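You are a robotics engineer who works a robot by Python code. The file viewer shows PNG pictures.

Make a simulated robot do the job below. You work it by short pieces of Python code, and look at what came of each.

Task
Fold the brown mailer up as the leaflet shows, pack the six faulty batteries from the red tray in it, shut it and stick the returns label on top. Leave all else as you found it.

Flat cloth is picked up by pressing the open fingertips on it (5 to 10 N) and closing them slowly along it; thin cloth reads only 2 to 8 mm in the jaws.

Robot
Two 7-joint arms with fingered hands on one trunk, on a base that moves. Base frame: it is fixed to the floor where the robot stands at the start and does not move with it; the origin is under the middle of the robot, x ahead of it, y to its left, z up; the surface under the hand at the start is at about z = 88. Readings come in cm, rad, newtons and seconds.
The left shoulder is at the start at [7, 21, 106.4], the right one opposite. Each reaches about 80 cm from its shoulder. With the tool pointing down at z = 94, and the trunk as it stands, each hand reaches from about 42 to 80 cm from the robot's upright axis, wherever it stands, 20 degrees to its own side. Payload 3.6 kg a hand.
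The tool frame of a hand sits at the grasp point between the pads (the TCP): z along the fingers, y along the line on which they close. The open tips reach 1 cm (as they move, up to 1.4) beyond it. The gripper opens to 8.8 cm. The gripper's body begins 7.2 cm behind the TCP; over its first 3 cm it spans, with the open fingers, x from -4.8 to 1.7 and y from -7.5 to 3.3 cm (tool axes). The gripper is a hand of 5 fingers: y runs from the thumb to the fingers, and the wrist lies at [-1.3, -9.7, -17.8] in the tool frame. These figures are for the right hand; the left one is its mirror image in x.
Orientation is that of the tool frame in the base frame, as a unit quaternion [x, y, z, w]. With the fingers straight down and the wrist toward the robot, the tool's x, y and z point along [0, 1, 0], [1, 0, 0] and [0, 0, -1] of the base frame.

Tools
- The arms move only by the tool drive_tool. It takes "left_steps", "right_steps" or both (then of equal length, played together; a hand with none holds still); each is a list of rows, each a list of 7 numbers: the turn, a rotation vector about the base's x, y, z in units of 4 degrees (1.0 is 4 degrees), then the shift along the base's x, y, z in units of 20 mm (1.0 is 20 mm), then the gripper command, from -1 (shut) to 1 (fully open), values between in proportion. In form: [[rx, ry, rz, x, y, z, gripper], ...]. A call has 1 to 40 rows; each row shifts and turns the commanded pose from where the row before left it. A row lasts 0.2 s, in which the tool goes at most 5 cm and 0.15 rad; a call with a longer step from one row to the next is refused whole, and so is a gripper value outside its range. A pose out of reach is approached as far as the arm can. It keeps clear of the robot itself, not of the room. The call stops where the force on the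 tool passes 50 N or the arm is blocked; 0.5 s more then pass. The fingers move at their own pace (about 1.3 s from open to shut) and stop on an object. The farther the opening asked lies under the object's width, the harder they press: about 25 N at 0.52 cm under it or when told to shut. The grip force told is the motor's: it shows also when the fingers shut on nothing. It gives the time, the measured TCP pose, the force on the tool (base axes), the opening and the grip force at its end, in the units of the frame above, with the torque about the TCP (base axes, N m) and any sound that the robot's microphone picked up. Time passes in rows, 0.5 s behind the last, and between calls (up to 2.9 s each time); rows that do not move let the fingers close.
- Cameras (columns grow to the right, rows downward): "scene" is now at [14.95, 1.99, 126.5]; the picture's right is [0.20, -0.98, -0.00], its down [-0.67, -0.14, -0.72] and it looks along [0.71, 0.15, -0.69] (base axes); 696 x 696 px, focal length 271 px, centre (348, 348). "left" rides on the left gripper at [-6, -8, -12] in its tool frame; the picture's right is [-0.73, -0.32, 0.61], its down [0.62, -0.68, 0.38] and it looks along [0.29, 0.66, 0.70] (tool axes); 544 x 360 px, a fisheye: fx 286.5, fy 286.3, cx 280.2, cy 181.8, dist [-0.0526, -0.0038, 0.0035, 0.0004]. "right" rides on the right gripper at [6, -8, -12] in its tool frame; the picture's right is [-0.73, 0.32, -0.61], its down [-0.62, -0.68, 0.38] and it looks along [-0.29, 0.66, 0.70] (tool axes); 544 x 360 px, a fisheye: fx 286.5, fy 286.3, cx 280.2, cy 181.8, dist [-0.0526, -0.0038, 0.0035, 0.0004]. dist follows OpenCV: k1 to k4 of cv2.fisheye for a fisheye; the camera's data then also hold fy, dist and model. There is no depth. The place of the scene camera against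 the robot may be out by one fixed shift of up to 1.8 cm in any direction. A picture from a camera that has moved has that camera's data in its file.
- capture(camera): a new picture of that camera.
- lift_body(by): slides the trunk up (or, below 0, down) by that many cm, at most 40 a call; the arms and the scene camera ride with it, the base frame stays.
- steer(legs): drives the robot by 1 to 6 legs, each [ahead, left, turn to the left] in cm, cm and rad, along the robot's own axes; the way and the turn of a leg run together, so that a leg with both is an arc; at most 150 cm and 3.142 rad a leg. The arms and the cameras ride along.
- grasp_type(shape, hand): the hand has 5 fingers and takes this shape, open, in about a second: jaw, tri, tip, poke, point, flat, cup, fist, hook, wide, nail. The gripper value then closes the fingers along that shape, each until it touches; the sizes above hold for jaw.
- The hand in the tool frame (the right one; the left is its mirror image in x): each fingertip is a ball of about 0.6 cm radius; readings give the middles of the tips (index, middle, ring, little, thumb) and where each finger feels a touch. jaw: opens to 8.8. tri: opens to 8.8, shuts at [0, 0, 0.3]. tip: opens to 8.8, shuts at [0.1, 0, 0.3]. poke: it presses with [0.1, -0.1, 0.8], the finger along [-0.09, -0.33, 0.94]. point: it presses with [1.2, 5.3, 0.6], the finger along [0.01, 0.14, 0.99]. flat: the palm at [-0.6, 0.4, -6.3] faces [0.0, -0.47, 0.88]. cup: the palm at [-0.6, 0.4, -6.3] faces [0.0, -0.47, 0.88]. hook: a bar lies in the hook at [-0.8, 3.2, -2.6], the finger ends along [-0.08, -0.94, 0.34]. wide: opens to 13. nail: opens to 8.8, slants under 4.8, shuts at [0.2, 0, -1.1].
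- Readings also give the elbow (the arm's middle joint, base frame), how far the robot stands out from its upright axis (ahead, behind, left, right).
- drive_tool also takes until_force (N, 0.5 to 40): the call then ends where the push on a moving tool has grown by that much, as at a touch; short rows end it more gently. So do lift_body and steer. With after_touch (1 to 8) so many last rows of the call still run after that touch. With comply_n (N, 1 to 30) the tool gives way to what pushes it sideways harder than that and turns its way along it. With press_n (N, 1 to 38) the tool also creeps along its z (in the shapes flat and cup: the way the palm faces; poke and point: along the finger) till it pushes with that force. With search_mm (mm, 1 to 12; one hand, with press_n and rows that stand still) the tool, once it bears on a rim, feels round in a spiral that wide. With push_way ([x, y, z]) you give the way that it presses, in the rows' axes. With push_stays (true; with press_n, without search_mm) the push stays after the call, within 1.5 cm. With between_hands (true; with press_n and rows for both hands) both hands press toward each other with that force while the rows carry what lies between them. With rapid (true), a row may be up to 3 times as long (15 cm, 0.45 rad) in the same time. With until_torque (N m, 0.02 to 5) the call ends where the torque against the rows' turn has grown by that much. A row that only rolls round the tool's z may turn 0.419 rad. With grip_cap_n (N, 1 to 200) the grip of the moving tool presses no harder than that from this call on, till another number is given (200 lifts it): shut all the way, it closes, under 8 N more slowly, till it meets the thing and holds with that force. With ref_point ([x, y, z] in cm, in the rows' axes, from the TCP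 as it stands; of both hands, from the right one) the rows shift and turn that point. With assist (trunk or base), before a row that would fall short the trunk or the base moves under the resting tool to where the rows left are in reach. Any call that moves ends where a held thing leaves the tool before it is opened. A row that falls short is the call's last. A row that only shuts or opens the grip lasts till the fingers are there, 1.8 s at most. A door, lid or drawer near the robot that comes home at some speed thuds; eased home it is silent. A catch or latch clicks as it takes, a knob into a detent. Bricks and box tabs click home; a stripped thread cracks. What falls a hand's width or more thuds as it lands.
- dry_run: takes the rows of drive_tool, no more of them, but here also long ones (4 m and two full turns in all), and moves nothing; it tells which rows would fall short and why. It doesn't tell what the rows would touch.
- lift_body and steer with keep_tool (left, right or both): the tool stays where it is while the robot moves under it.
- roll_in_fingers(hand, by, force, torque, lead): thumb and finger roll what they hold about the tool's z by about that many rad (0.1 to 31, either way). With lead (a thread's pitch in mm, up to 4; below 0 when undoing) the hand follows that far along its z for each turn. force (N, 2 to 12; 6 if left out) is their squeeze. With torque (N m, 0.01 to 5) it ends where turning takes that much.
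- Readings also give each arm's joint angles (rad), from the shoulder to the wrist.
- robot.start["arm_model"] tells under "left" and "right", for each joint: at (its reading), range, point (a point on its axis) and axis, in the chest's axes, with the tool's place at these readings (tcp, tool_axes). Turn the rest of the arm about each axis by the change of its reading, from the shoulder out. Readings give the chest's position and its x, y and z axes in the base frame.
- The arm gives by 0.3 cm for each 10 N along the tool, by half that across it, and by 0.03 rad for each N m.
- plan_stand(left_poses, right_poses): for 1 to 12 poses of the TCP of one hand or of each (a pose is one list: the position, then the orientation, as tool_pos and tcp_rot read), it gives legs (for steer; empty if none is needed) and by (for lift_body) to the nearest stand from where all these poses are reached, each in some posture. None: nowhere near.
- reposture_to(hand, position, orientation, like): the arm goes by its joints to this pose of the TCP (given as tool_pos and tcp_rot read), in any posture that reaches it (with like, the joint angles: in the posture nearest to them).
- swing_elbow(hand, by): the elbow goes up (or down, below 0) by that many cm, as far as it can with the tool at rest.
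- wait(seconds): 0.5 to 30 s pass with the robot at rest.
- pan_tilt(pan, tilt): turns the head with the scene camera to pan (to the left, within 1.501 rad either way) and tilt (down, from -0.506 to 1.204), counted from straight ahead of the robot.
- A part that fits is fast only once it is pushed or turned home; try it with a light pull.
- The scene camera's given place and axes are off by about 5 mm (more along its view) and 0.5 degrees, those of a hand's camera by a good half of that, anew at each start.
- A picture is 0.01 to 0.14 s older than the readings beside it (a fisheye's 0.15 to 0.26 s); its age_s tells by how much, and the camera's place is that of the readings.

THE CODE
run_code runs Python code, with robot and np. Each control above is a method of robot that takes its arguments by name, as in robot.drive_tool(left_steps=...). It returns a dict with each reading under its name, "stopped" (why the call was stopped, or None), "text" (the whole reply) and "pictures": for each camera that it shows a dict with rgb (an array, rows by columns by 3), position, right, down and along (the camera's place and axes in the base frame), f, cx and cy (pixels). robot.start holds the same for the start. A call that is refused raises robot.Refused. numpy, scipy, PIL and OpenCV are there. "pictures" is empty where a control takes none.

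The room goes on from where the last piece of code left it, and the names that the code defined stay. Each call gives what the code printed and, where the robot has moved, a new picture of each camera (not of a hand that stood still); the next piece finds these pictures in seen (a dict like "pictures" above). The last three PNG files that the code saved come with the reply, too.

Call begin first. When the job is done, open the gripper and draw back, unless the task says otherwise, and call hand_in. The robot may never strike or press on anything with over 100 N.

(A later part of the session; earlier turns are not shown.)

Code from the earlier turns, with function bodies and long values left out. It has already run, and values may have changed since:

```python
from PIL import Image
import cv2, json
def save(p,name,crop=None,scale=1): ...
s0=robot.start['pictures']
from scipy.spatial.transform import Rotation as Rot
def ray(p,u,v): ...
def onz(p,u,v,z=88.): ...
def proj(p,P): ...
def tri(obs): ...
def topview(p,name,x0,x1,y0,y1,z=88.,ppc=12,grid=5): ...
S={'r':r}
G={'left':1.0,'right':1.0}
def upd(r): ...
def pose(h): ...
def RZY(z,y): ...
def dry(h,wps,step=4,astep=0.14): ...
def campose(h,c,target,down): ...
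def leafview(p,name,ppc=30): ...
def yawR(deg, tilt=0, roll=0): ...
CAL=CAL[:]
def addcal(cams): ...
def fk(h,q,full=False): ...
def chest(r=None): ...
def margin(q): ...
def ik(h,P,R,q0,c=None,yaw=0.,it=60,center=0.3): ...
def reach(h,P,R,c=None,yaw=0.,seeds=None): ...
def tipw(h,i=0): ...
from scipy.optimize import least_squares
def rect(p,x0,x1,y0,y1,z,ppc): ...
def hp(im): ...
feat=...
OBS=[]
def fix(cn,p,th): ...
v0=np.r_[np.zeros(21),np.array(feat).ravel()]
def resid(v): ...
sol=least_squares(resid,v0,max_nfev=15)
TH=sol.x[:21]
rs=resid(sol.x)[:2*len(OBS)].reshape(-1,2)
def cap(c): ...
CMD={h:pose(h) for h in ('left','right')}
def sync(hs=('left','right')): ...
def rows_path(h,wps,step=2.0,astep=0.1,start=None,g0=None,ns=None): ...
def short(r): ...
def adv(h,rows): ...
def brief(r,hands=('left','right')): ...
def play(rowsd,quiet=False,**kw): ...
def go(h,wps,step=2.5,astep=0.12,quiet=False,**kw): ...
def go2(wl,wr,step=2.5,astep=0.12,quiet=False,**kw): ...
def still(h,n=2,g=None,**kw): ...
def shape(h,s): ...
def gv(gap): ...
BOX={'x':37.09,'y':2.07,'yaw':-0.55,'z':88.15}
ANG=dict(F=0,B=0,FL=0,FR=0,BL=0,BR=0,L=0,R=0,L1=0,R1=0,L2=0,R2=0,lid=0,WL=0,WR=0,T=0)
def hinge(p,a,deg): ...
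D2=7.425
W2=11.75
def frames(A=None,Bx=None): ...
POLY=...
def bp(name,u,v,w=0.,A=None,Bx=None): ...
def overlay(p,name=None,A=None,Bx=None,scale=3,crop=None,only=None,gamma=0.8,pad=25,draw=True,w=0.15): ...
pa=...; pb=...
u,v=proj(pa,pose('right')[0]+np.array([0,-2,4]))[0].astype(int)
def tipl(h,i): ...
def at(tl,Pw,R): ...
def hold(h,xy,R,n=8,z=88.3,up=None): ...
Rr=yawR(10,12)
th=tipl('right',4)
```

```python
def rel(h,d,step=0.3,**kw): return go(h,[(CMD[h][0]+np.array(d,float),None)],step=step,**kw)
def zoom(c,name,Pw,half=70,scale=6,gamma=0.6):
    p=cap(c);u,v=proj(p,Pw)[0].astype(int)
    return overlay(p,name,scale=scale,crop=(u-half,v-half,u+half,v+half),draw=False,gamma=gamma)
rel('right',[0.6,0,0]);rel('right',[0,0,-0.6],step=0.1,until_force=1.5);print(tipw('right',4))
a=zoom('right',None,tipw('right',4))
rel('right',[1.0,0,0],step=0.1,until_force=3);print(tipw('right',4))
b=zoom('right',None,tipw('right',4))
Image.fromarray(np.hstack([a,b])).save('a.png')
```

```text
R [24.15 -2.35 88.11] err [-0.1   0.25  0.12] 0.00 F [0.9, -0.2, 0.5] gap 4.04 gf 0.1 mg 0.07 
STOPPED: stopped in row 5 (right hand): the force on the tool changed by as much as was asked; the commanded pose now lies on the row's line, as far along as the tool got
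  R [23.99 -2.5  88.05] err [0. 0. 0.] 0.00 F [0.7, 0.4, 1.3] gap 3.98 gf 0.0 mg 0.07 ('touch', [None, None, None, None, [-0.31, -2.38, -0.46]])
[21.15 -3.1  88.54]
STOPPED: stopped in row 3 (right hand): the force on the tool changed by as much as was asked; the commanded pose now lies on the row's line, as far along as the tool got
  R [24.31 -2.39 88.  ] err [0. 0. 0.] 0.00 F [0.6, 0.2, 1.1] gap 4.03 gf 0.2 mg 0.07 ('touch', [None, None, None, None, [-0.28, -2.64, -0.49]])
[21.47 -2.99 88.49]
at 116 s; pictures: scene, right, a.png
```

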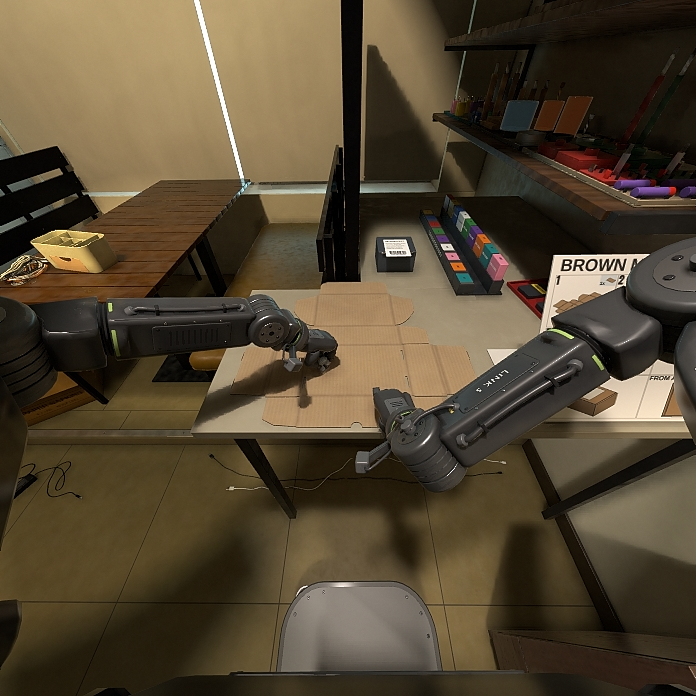

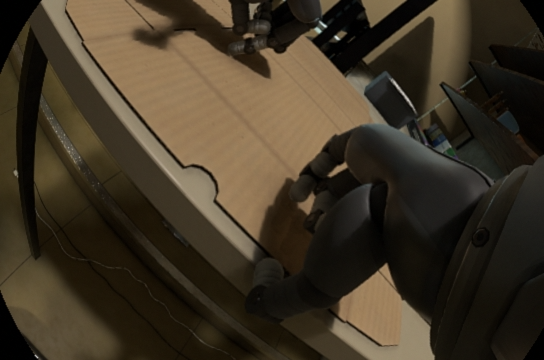

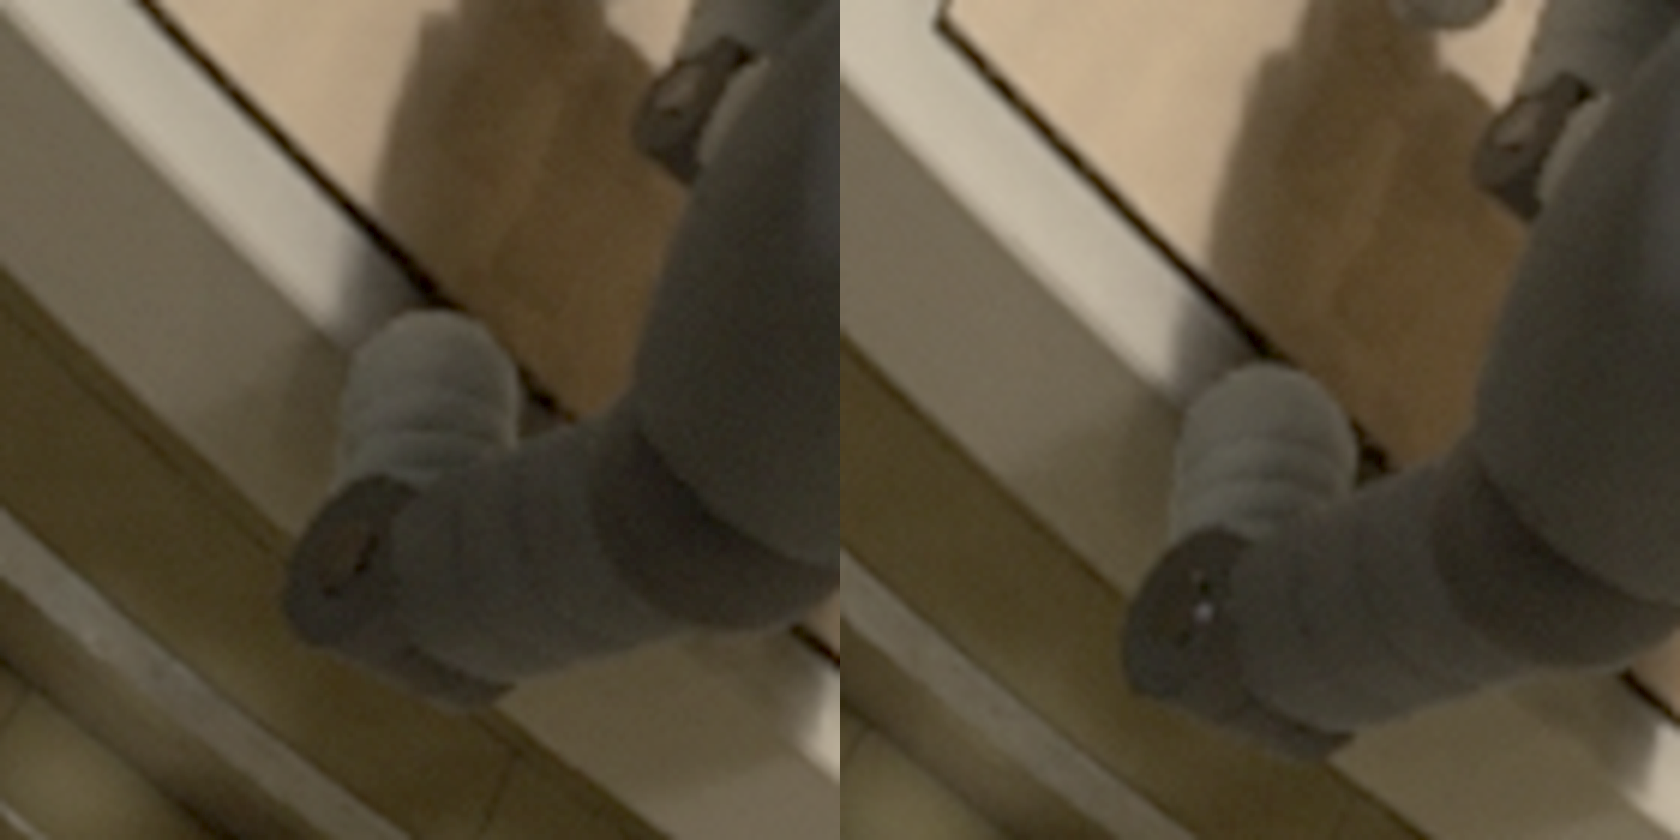

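```python
rel('right',[0,0,0.12],quiet=True)
rel('right',[1.0,0,0.05],step=0.1,until_force=4);print(tipw('right',4))
a=zoom('right',None,tipw('right',4))
rel('right',[0.35,0,1.0],step=0.1);print(tipw('right',4))
b=zoom('right',None,tipw('right',4))
Image.fromarray(np.hstack([a,b])).save('a.png')
overlay(cap('left'),'b.png',scale=2);
```

```text
R [25.17 -2.55 88.2 ] err [-0.14 -0.16  0.03] 0.00 F [-2.5, -0.8, 0.8] gap 4.03 gf 0.0 mg 0.10 ('touch', [None, None, None, None, [-0.23, -2.48, -0.39]])
[22.33 -2.92 88.62]
  R [25.63 -2.49 89.06] err [-0.03 -0.1  -0.11] 0.00 F [-0.3, -0.6, 0.2] gap 4.0 gf 0.0 mg 0.11 
[22.79 -2.86 89.48]
b.png crop (0, 0, 544, 360) scale 2
at 122 s; pictures: scene, right, a.png, b.png
```

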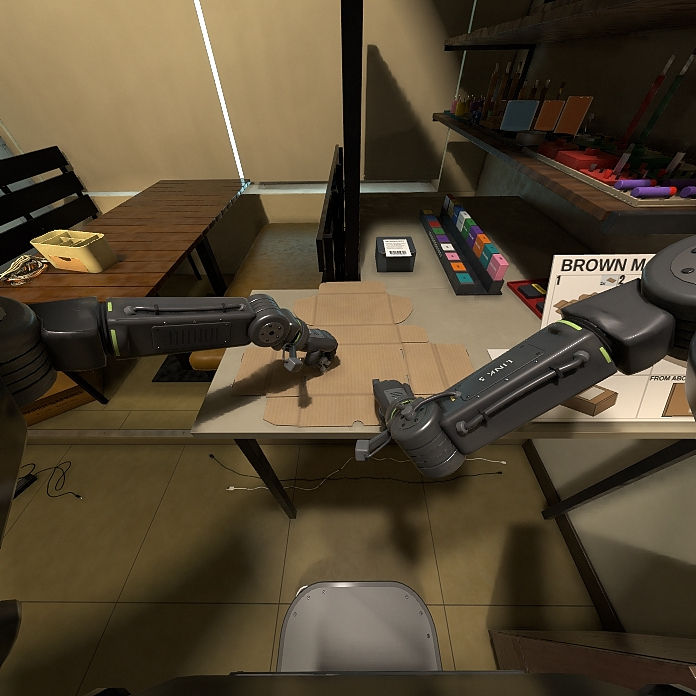

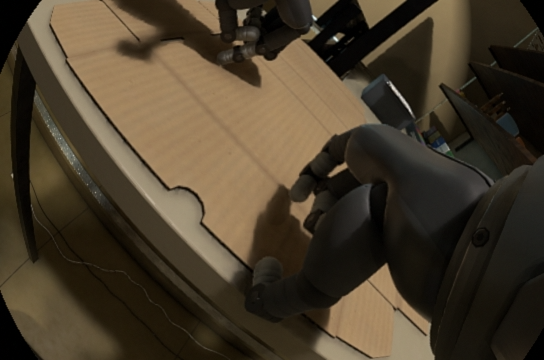

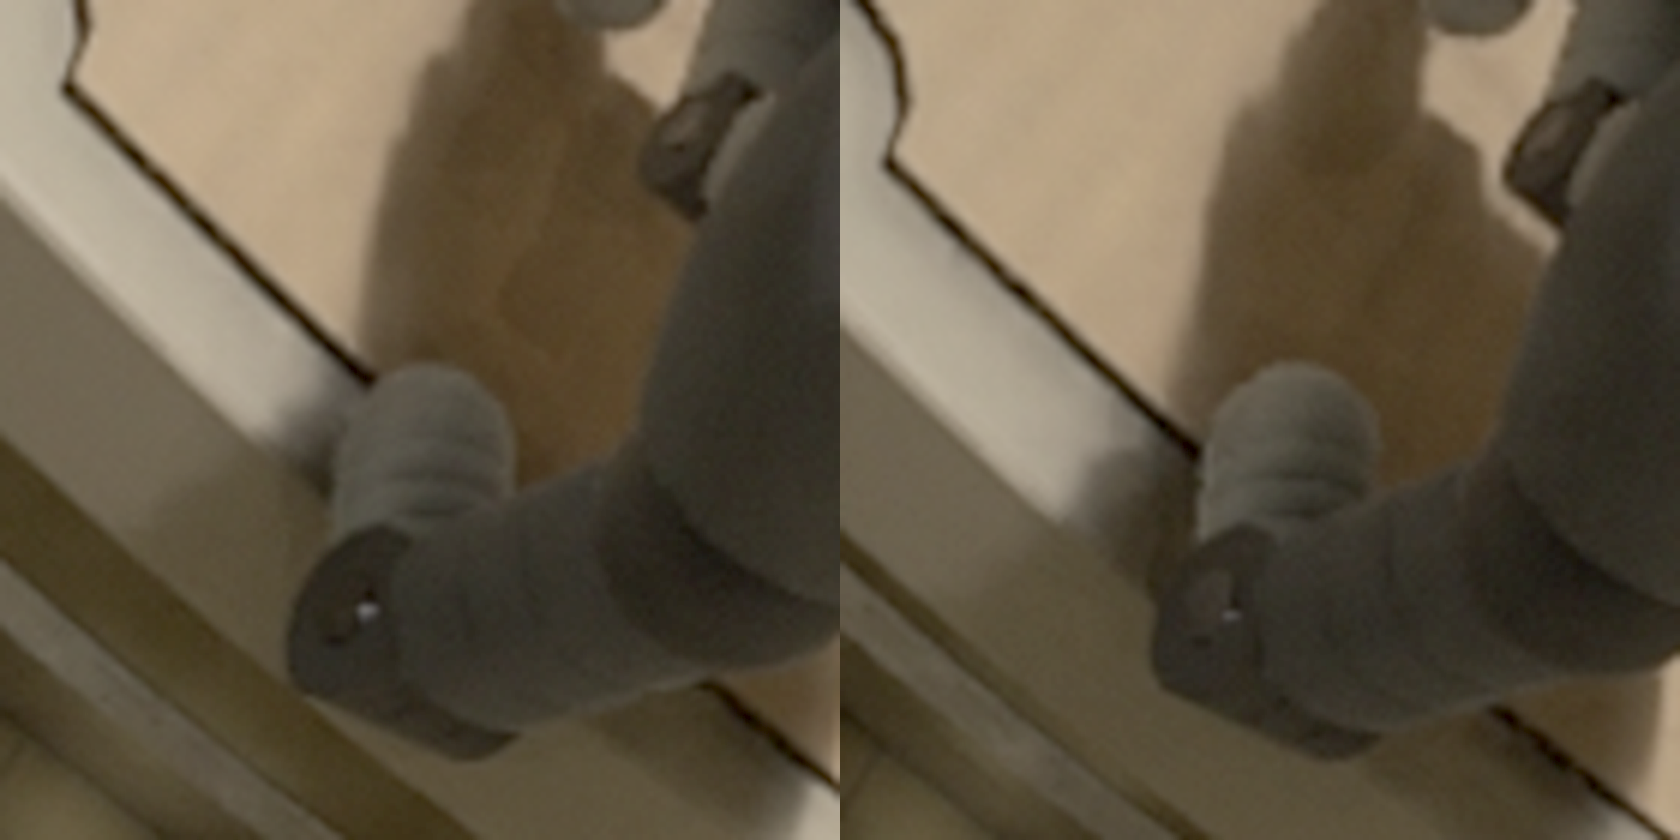

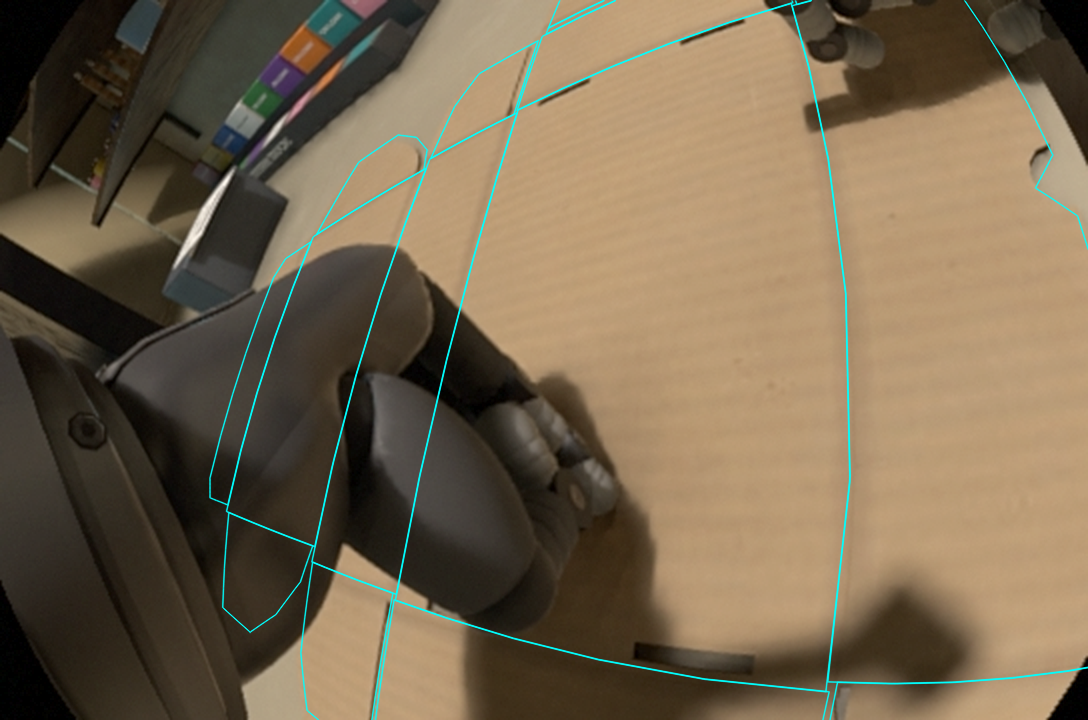

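```python
rel('right',[0.4,0,1.2],step=0.2);print(tipw('right',4))
overlay(cap('right'),'a.png',scale=2,Bx={'yaw':0.7,'x':37.25})
overlay(cap('left'),'b.png',scale=2,Bx={'yaw':0.7,'x':37.25});
```

```text
R [25.94 -2.47 90.18] err [-0.12 -0.08 -0.19] 0.00 F [-0.7, -0.7, -0.3] gap 4.0 gf 0.1 mg 0.13 
[23.1  -2.84 90.6 ]
a.png crop (0, 0, 544, 360) scale 2
b.png crop (0, 0, 544, 360) scale 2
at 124 s; pictures: scene, right, a.png, b.png
```

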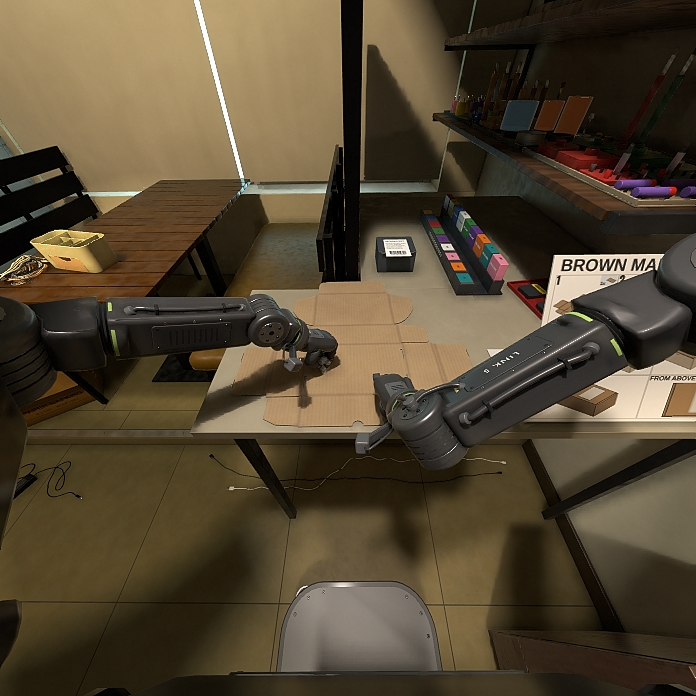

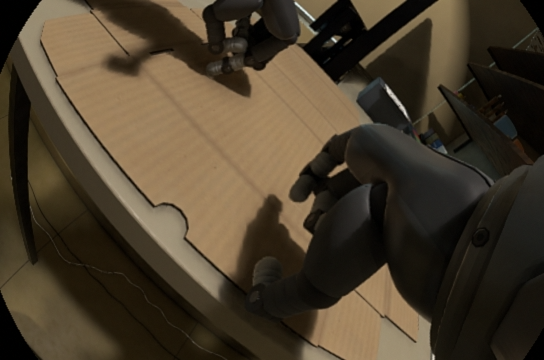

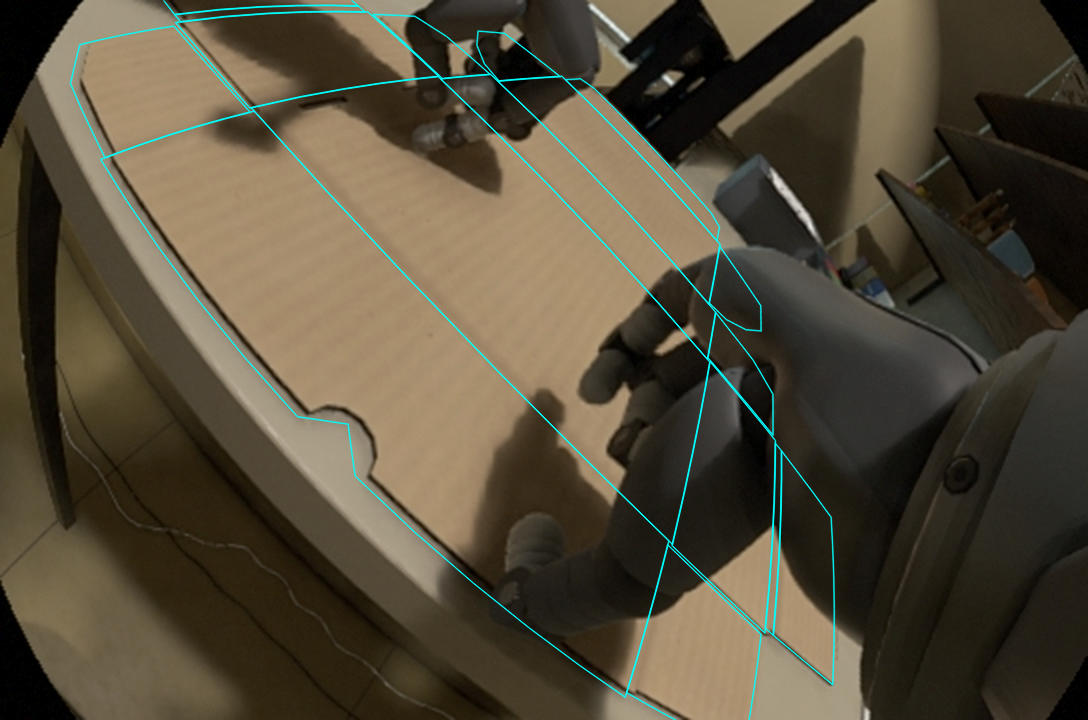

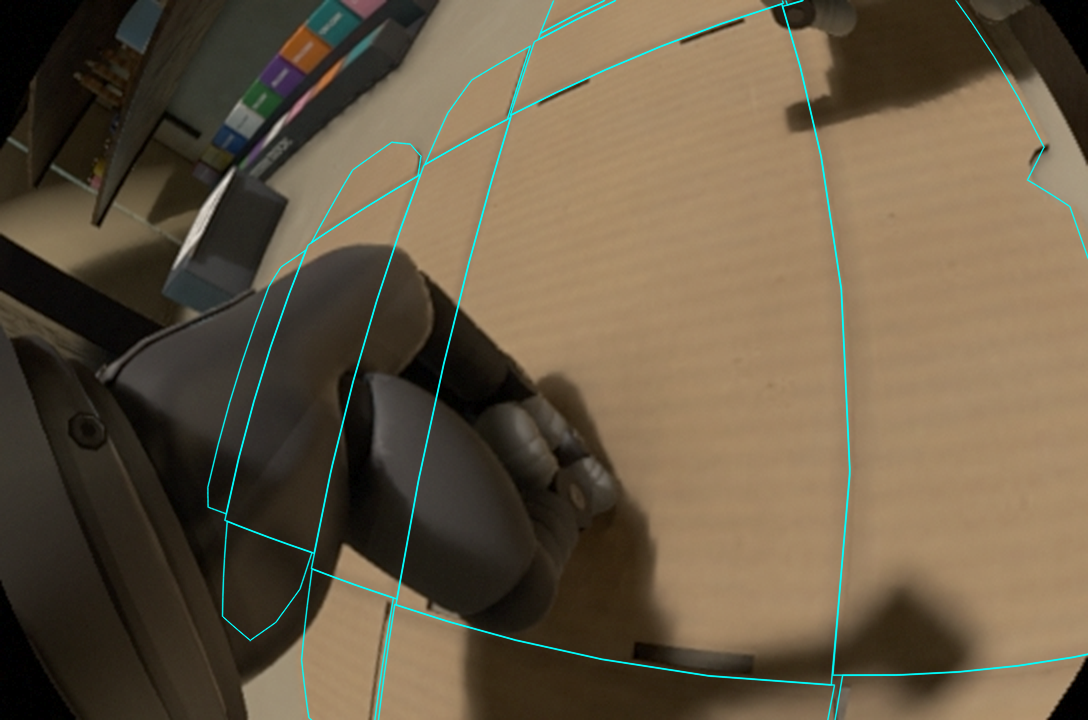

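```python
rel('right',[-4,0,6],step=2)
rel('left',[-3.8,0,0],step=0.4,press_n=6,push_way=[0,0,-1],push_stays=True)
r=still('left',3,press_n=10,push_way=[0,0,-1],push_stays=True)
go('right',[([24,-14,108],yawR(20,12))])
def fitbox(ps,names,keys=('x','y','yaw'),akeys=(),A=None,Bx=None,verbose=True,sig=(4,2,1)):
    # edge based refinement of the model against pictures
    A={**ANG,**(A or {})};Bx={**BOX,**(Bx or {})}
    pts={}
    for k in names:
        pl=np.array(POLY[k]+[POLY[k][0]]);L=[]
        for a,b in zip(pl[:-1],pl[1:]):
            n=max(2,int(np.linalg.norm(b-a)/0.5));L.append(np.linspace(a,b,n,endpoint=False))
        L=np.vstack(L);pts[k]=np.c_[L,np.full(len(L),0.1),np.ones(len(L))]
    from scipy.ndimage import map_coordinates
    from scipy.optimize import minimize
    v=np.array([Bx[k] for k in keys]+[A[k]/5 for k in akeys],float)
    Es=[]
    for p in ps:
        g=p['rgb'].astype(np.float32);ch=np.log(g[...,0]+10)-np.log(g[...,2]+10);lg=np.log(g.mean(2)+10)
        cb=cv2.GaussianBlur(ch,(0,0),0.8)
        e=np.minimum(np.hypot(cv2.Sobel(cb,cv2.CV_32F,1,0),cv2.Sobel(cb,cv2.CV_32F,0,1))/0.5,1)+np.clip((cv2.GaussianBlur(lg,(0,0),2.5)-cv2.GaussianBlur(lg,(0,0),0.7))/0.06,0,1)
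        Es.append(e)
    for sg in sig:
        Eb=[cv2.GaussianBlur(e,(0,0),sg) for e in Es]
        def cost(v):
            T=frames({**A,**{k:5*x for k,x in zip(akeys,v[len(keys):])}},{**Bx,**dict(zip(keys,v))})
            Pw=np.vstack([(T[k]@pts[k].T).T[:,:3] for k in names]);s=0
            for p,e in zip(ps,Eb):
                uv=proj(p,Pw);s+=map_coordinates(e,[uv[:,1],uv[:,0]],order=1).mean()
            return -s
        sol=minimize(cost,v,method='Nelder-Mead',options=dict(initial_simplex=np.vstack([v,v+0.2*sg*np.eye(len(v))]),xatol=0.02,fatol=1e-4));v=sol.x
    nb={k:round(float(x),2) for k,x in zip(keys,v)};na={k:round(float(5*x),1) for k,x in zip(akeys,v[len(keys):])}
    if verbose: print('fit',nb,na,round(-sol.fun,3))
    return nb,na
ps=[cap('scene'),cap('right')]
nb,na=fitbox(ps,list(POLY),Bx={'x':33.6,'yaw':1});BOX.update(nb)
overlay(ps[0],'a.png',scale=4);overlay(ps[1],'b.png',scale=2);
```

```text
R [22.02 -2.42 96.26] err [-0.04 -0.03 -0.11] 0.00 F [-1.2, 0.7, -0.1] gap 4.0 gf 0.0 mg 0.01 
  L [33.2   9.07 88.78] err [0. 0. 0.] 0.00 F [1.5, -0.2, 1.9] gap 0.0 gf 0.1 mg 0.55 ('touch', [[-0.59, -0.7, 0.58], None, None, None, None])
  L [33.26  9.1  88.75] err [0. 0. 0.] 0.00 F [1.9, -1.1, 8.4] gap 0.0 gf 0.0 mg 0.55 ('touch', [[-0.62, -0.82, 0.48], None, None, None, None])
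  R [22.33 -3.44 97.3 ] err [0. 0. 0.] 0.00 F [-0.1, 0.3, -0.5] gap 4.0 gf 0.1 mg -0.00 
   * right hand out of reach, approached as far as the arm can row 1 (row 1: joint 4 at its end (1 is at the shoulder); short by 0.9 cm and 0.017 rad)
fit {'x': 37.33, 'y': 2.0, 'yaw': 0.63} {} 1.524
a.png crop (205, 255, 507, 451) scale 4
b.png crop (0, 0, 544, 360) scale 2
at 130 s; pictures: scene, right, left, a.png, b.png
```

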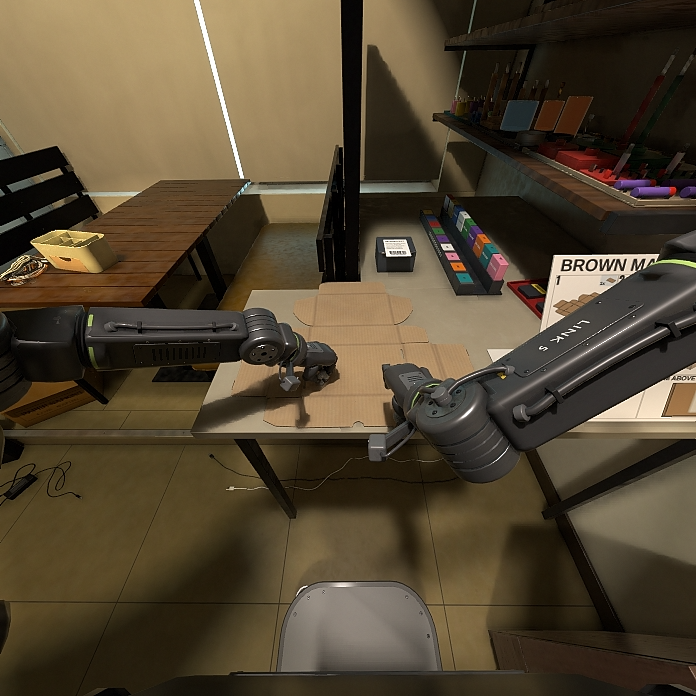

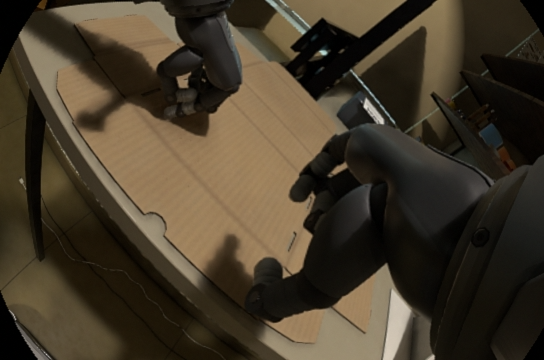

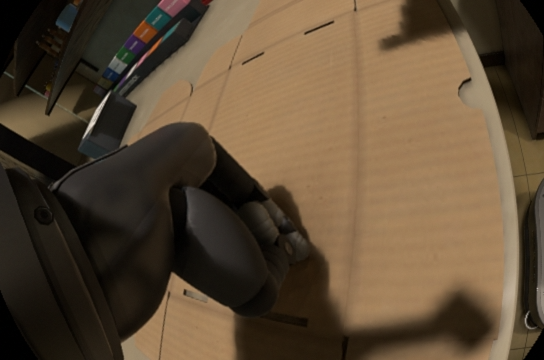

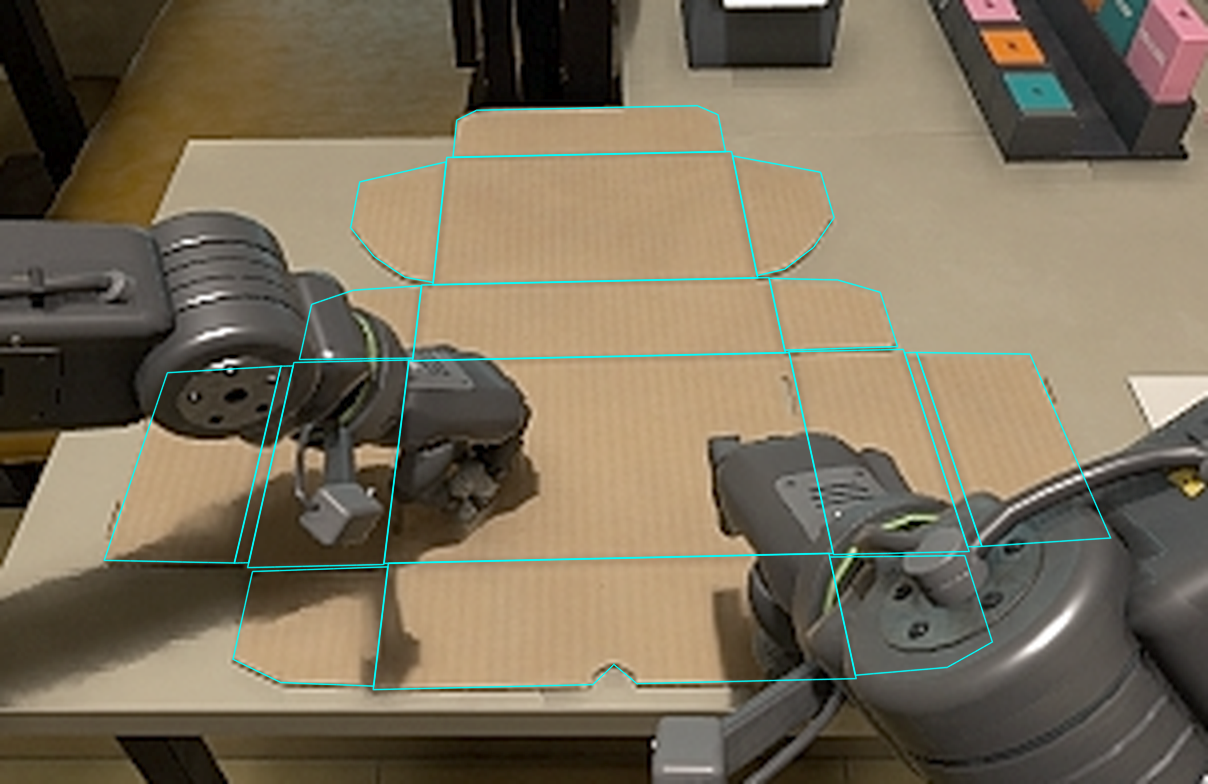

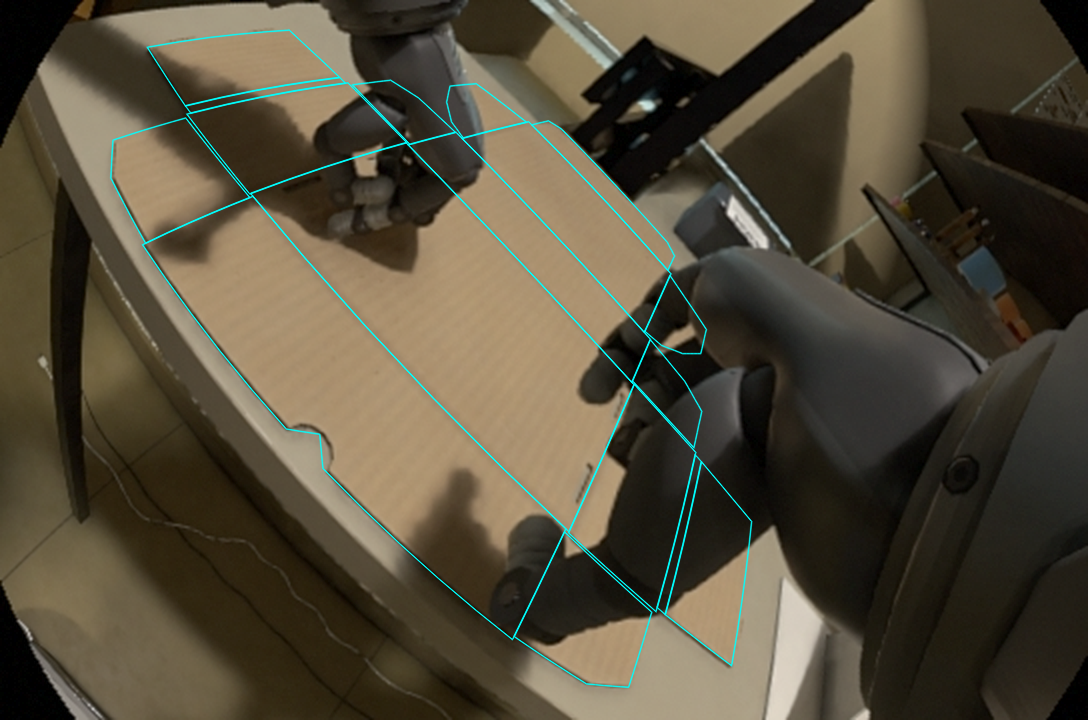

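```python
rel('left',[0,0,7],step=2)
def steer(legs,**kw):
    r=upd(robot.steer(legs=legs,**kw));sync();print('steer',r['stopped'],r['robot x, y, heading'],r['chest position']);return r
def lift(by,**kw):
    r=upd(robot.lift_body(by=by,**kw));sync();print('lift',r['stopped'],r['chest position']);return r
steer([[-7,0,0]])
shape('left','jaw')
go('right',[([20,-14,104],yawR(20,12))])
Rl=yawR(-55)
go('left',[([38,3,94],Rl),([38,3,89.8],Rl)])
still('left',4,press_n=6,push_way=[0,0,-1])
rel('left',[-3.8,0,0],step=0.4,press_n=6,push_way=[0,0,-1])
rel('left',[0,0,3],step=1)
ps=[cap('scene'),cap('right')]
nb,na=fitbox(ps,list(POLY),Bx={'x':35});BOX.update(nb)
overlay(ps[0],'a.png',scale=4);
```

```text
L [33.27  9.16 95.41] err [ 0.01  0.06 -0.34] 0.00 F [0.0, -0.2, -0.2] gap 0.0 gf 0.0 mg 0.61 
steer None [-25.31, 2.4, -0.003] [-24.92, 1.97, 116.09]
  R [16.33 -5.04 98.46] err [0. 0. 0.] 0.00 F [-0.2, -0.7, 0.9] gap 4.0 gf 0.1 mg -0.00 
   * right hand out of reach, approached as far as the arm can row 2 (row 2: joint 4 at its end (1 is at the shoulder); short by 2.3 cm and 0.035 rad)
  L [38.22  2.98 89.78] err [ 0.22 -0.02 -0.02] 0.01 F [0.1, -0.1, 0.9] gap 8.23 gf 0.2 mg 0.72 
  L [38.16  2.8  89.18] err [0. 0. 0.] 0.00 F [-0.4, 0.1, 5.8] gap 8.18 gf 0.1 mg 0.73 ('touch', [None, [0.82, 5.25, 0.91], None, None, None])
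  L [34.43  2.89 89.15] err [0. 0. 0.] 0.00 F [2.2, -0.3, 5.5] gap 8.64 gf 0.0 mg 0.70 ('touch', [None, [0.81, 5.11, 1.0], None, None, None])
  L [34.28  2.99 91.82] err [-0.15  0.1  -0.33] 0.01 F [0.3, 0.1, -0.4] gap 8.68 gf 0.0 mg 0.73 
fit {'x': 37.21, 'y': 2.06, 'yaw': 0.33} {} 1.544
a.png crop (214, 245, 495, 422) scale 4
at 143 s; pictures: scene, right, left, a.png
```

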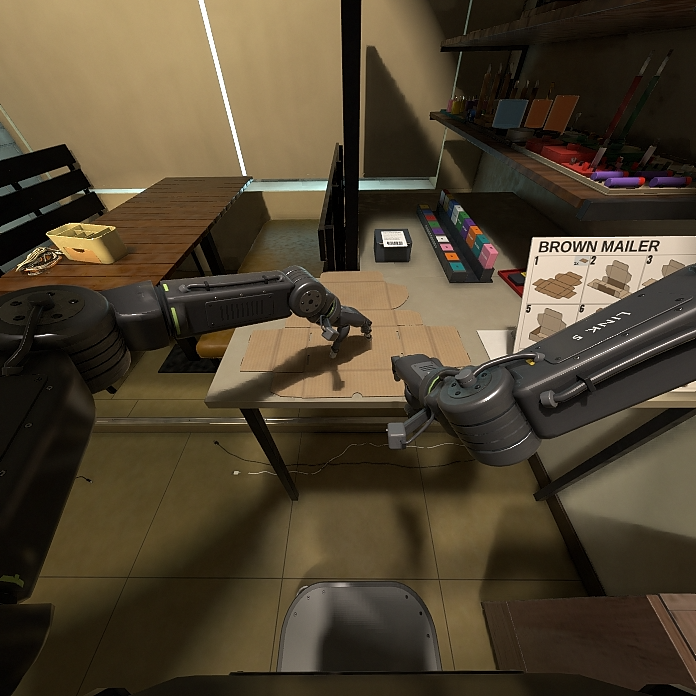

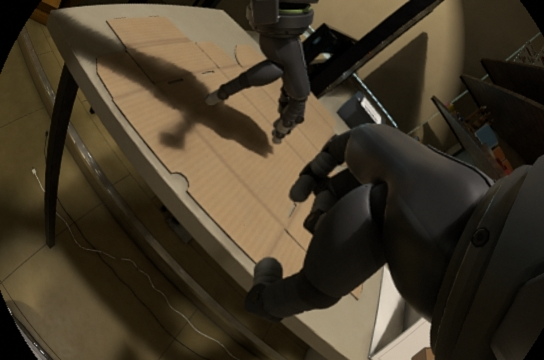

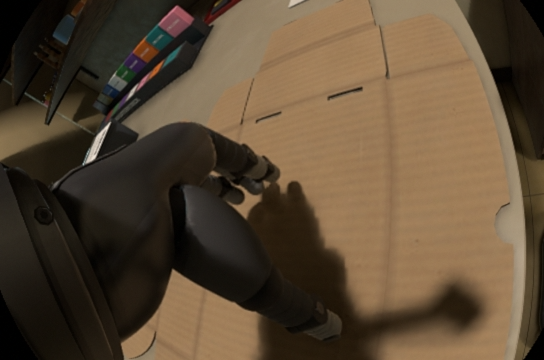

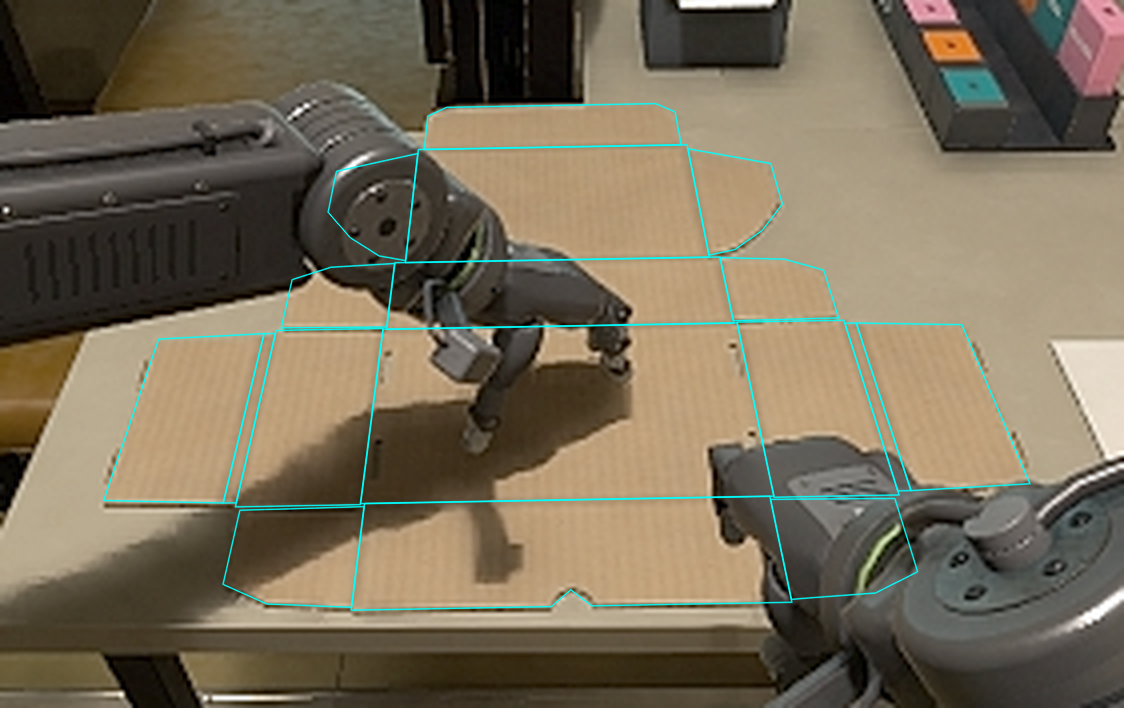

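```python
go('left',[([36,14,104],yawR(-30))])
go('right',[([28,-8,102],yawR(40,0))])
steer([[20,0,0]])
go('left',[([62,24,102],yawR(-30,10))])
pa=cap('left');upd(robot.pan_tilt(pan=0.1,tilt=0.6));ps_=cap('scene')
go('left',[([58,28,98],yawR(-5,25))])
pb=cap('left')
overlay(pa,'a.png',scale=2.5,gamma=0.5);overlay(pb,'b.png',scale=2.5,gamma=0.5);overlay(ps_,'c.png',scale=5,gamma=0.5,crop=(270,180,470,380));
```

```text
L [ 35.85  14.15 103.7 ] err [-0.15  0.15 -0.3 ] 0.01 F [0.1, -0.7, -0.2] gap 8.68 gf 0.0 mg 0.54 
  R [ 27.87  -7.97 101.9 ] err [-0.13  0.03 -0.1 ] 0.01 F [-0.3, -0.4, 0.6] gap 4.0 gf 0.1 mg 0.42 
steer None [-5.49, 2.13, -0.005] [-4.85, 1.95, 116.41]
  L [ 61.93  23.97 102.12] err [-0.07 -0.03  0.12] 0.01 F [0.3, 0.1, -0.4] gap 8.68 gf 0.0 mg 0.74 
  L [58.08 27.83 98.32] err [ 0.08 -0.17  0.32] 0.00 F [0.3, -0.3, 0.3] gap 8.68 gf 0.1 mg 0.68 
a.png crop (0, 0, 544, 360) scale 2.5
b.png crop (0, 0, 544, 360) scale 2.5
c.png crop (270, 180, 470, 380) scale 5
at 154 s; pictures: scene, right, left, a.png, b.png, c.png
```

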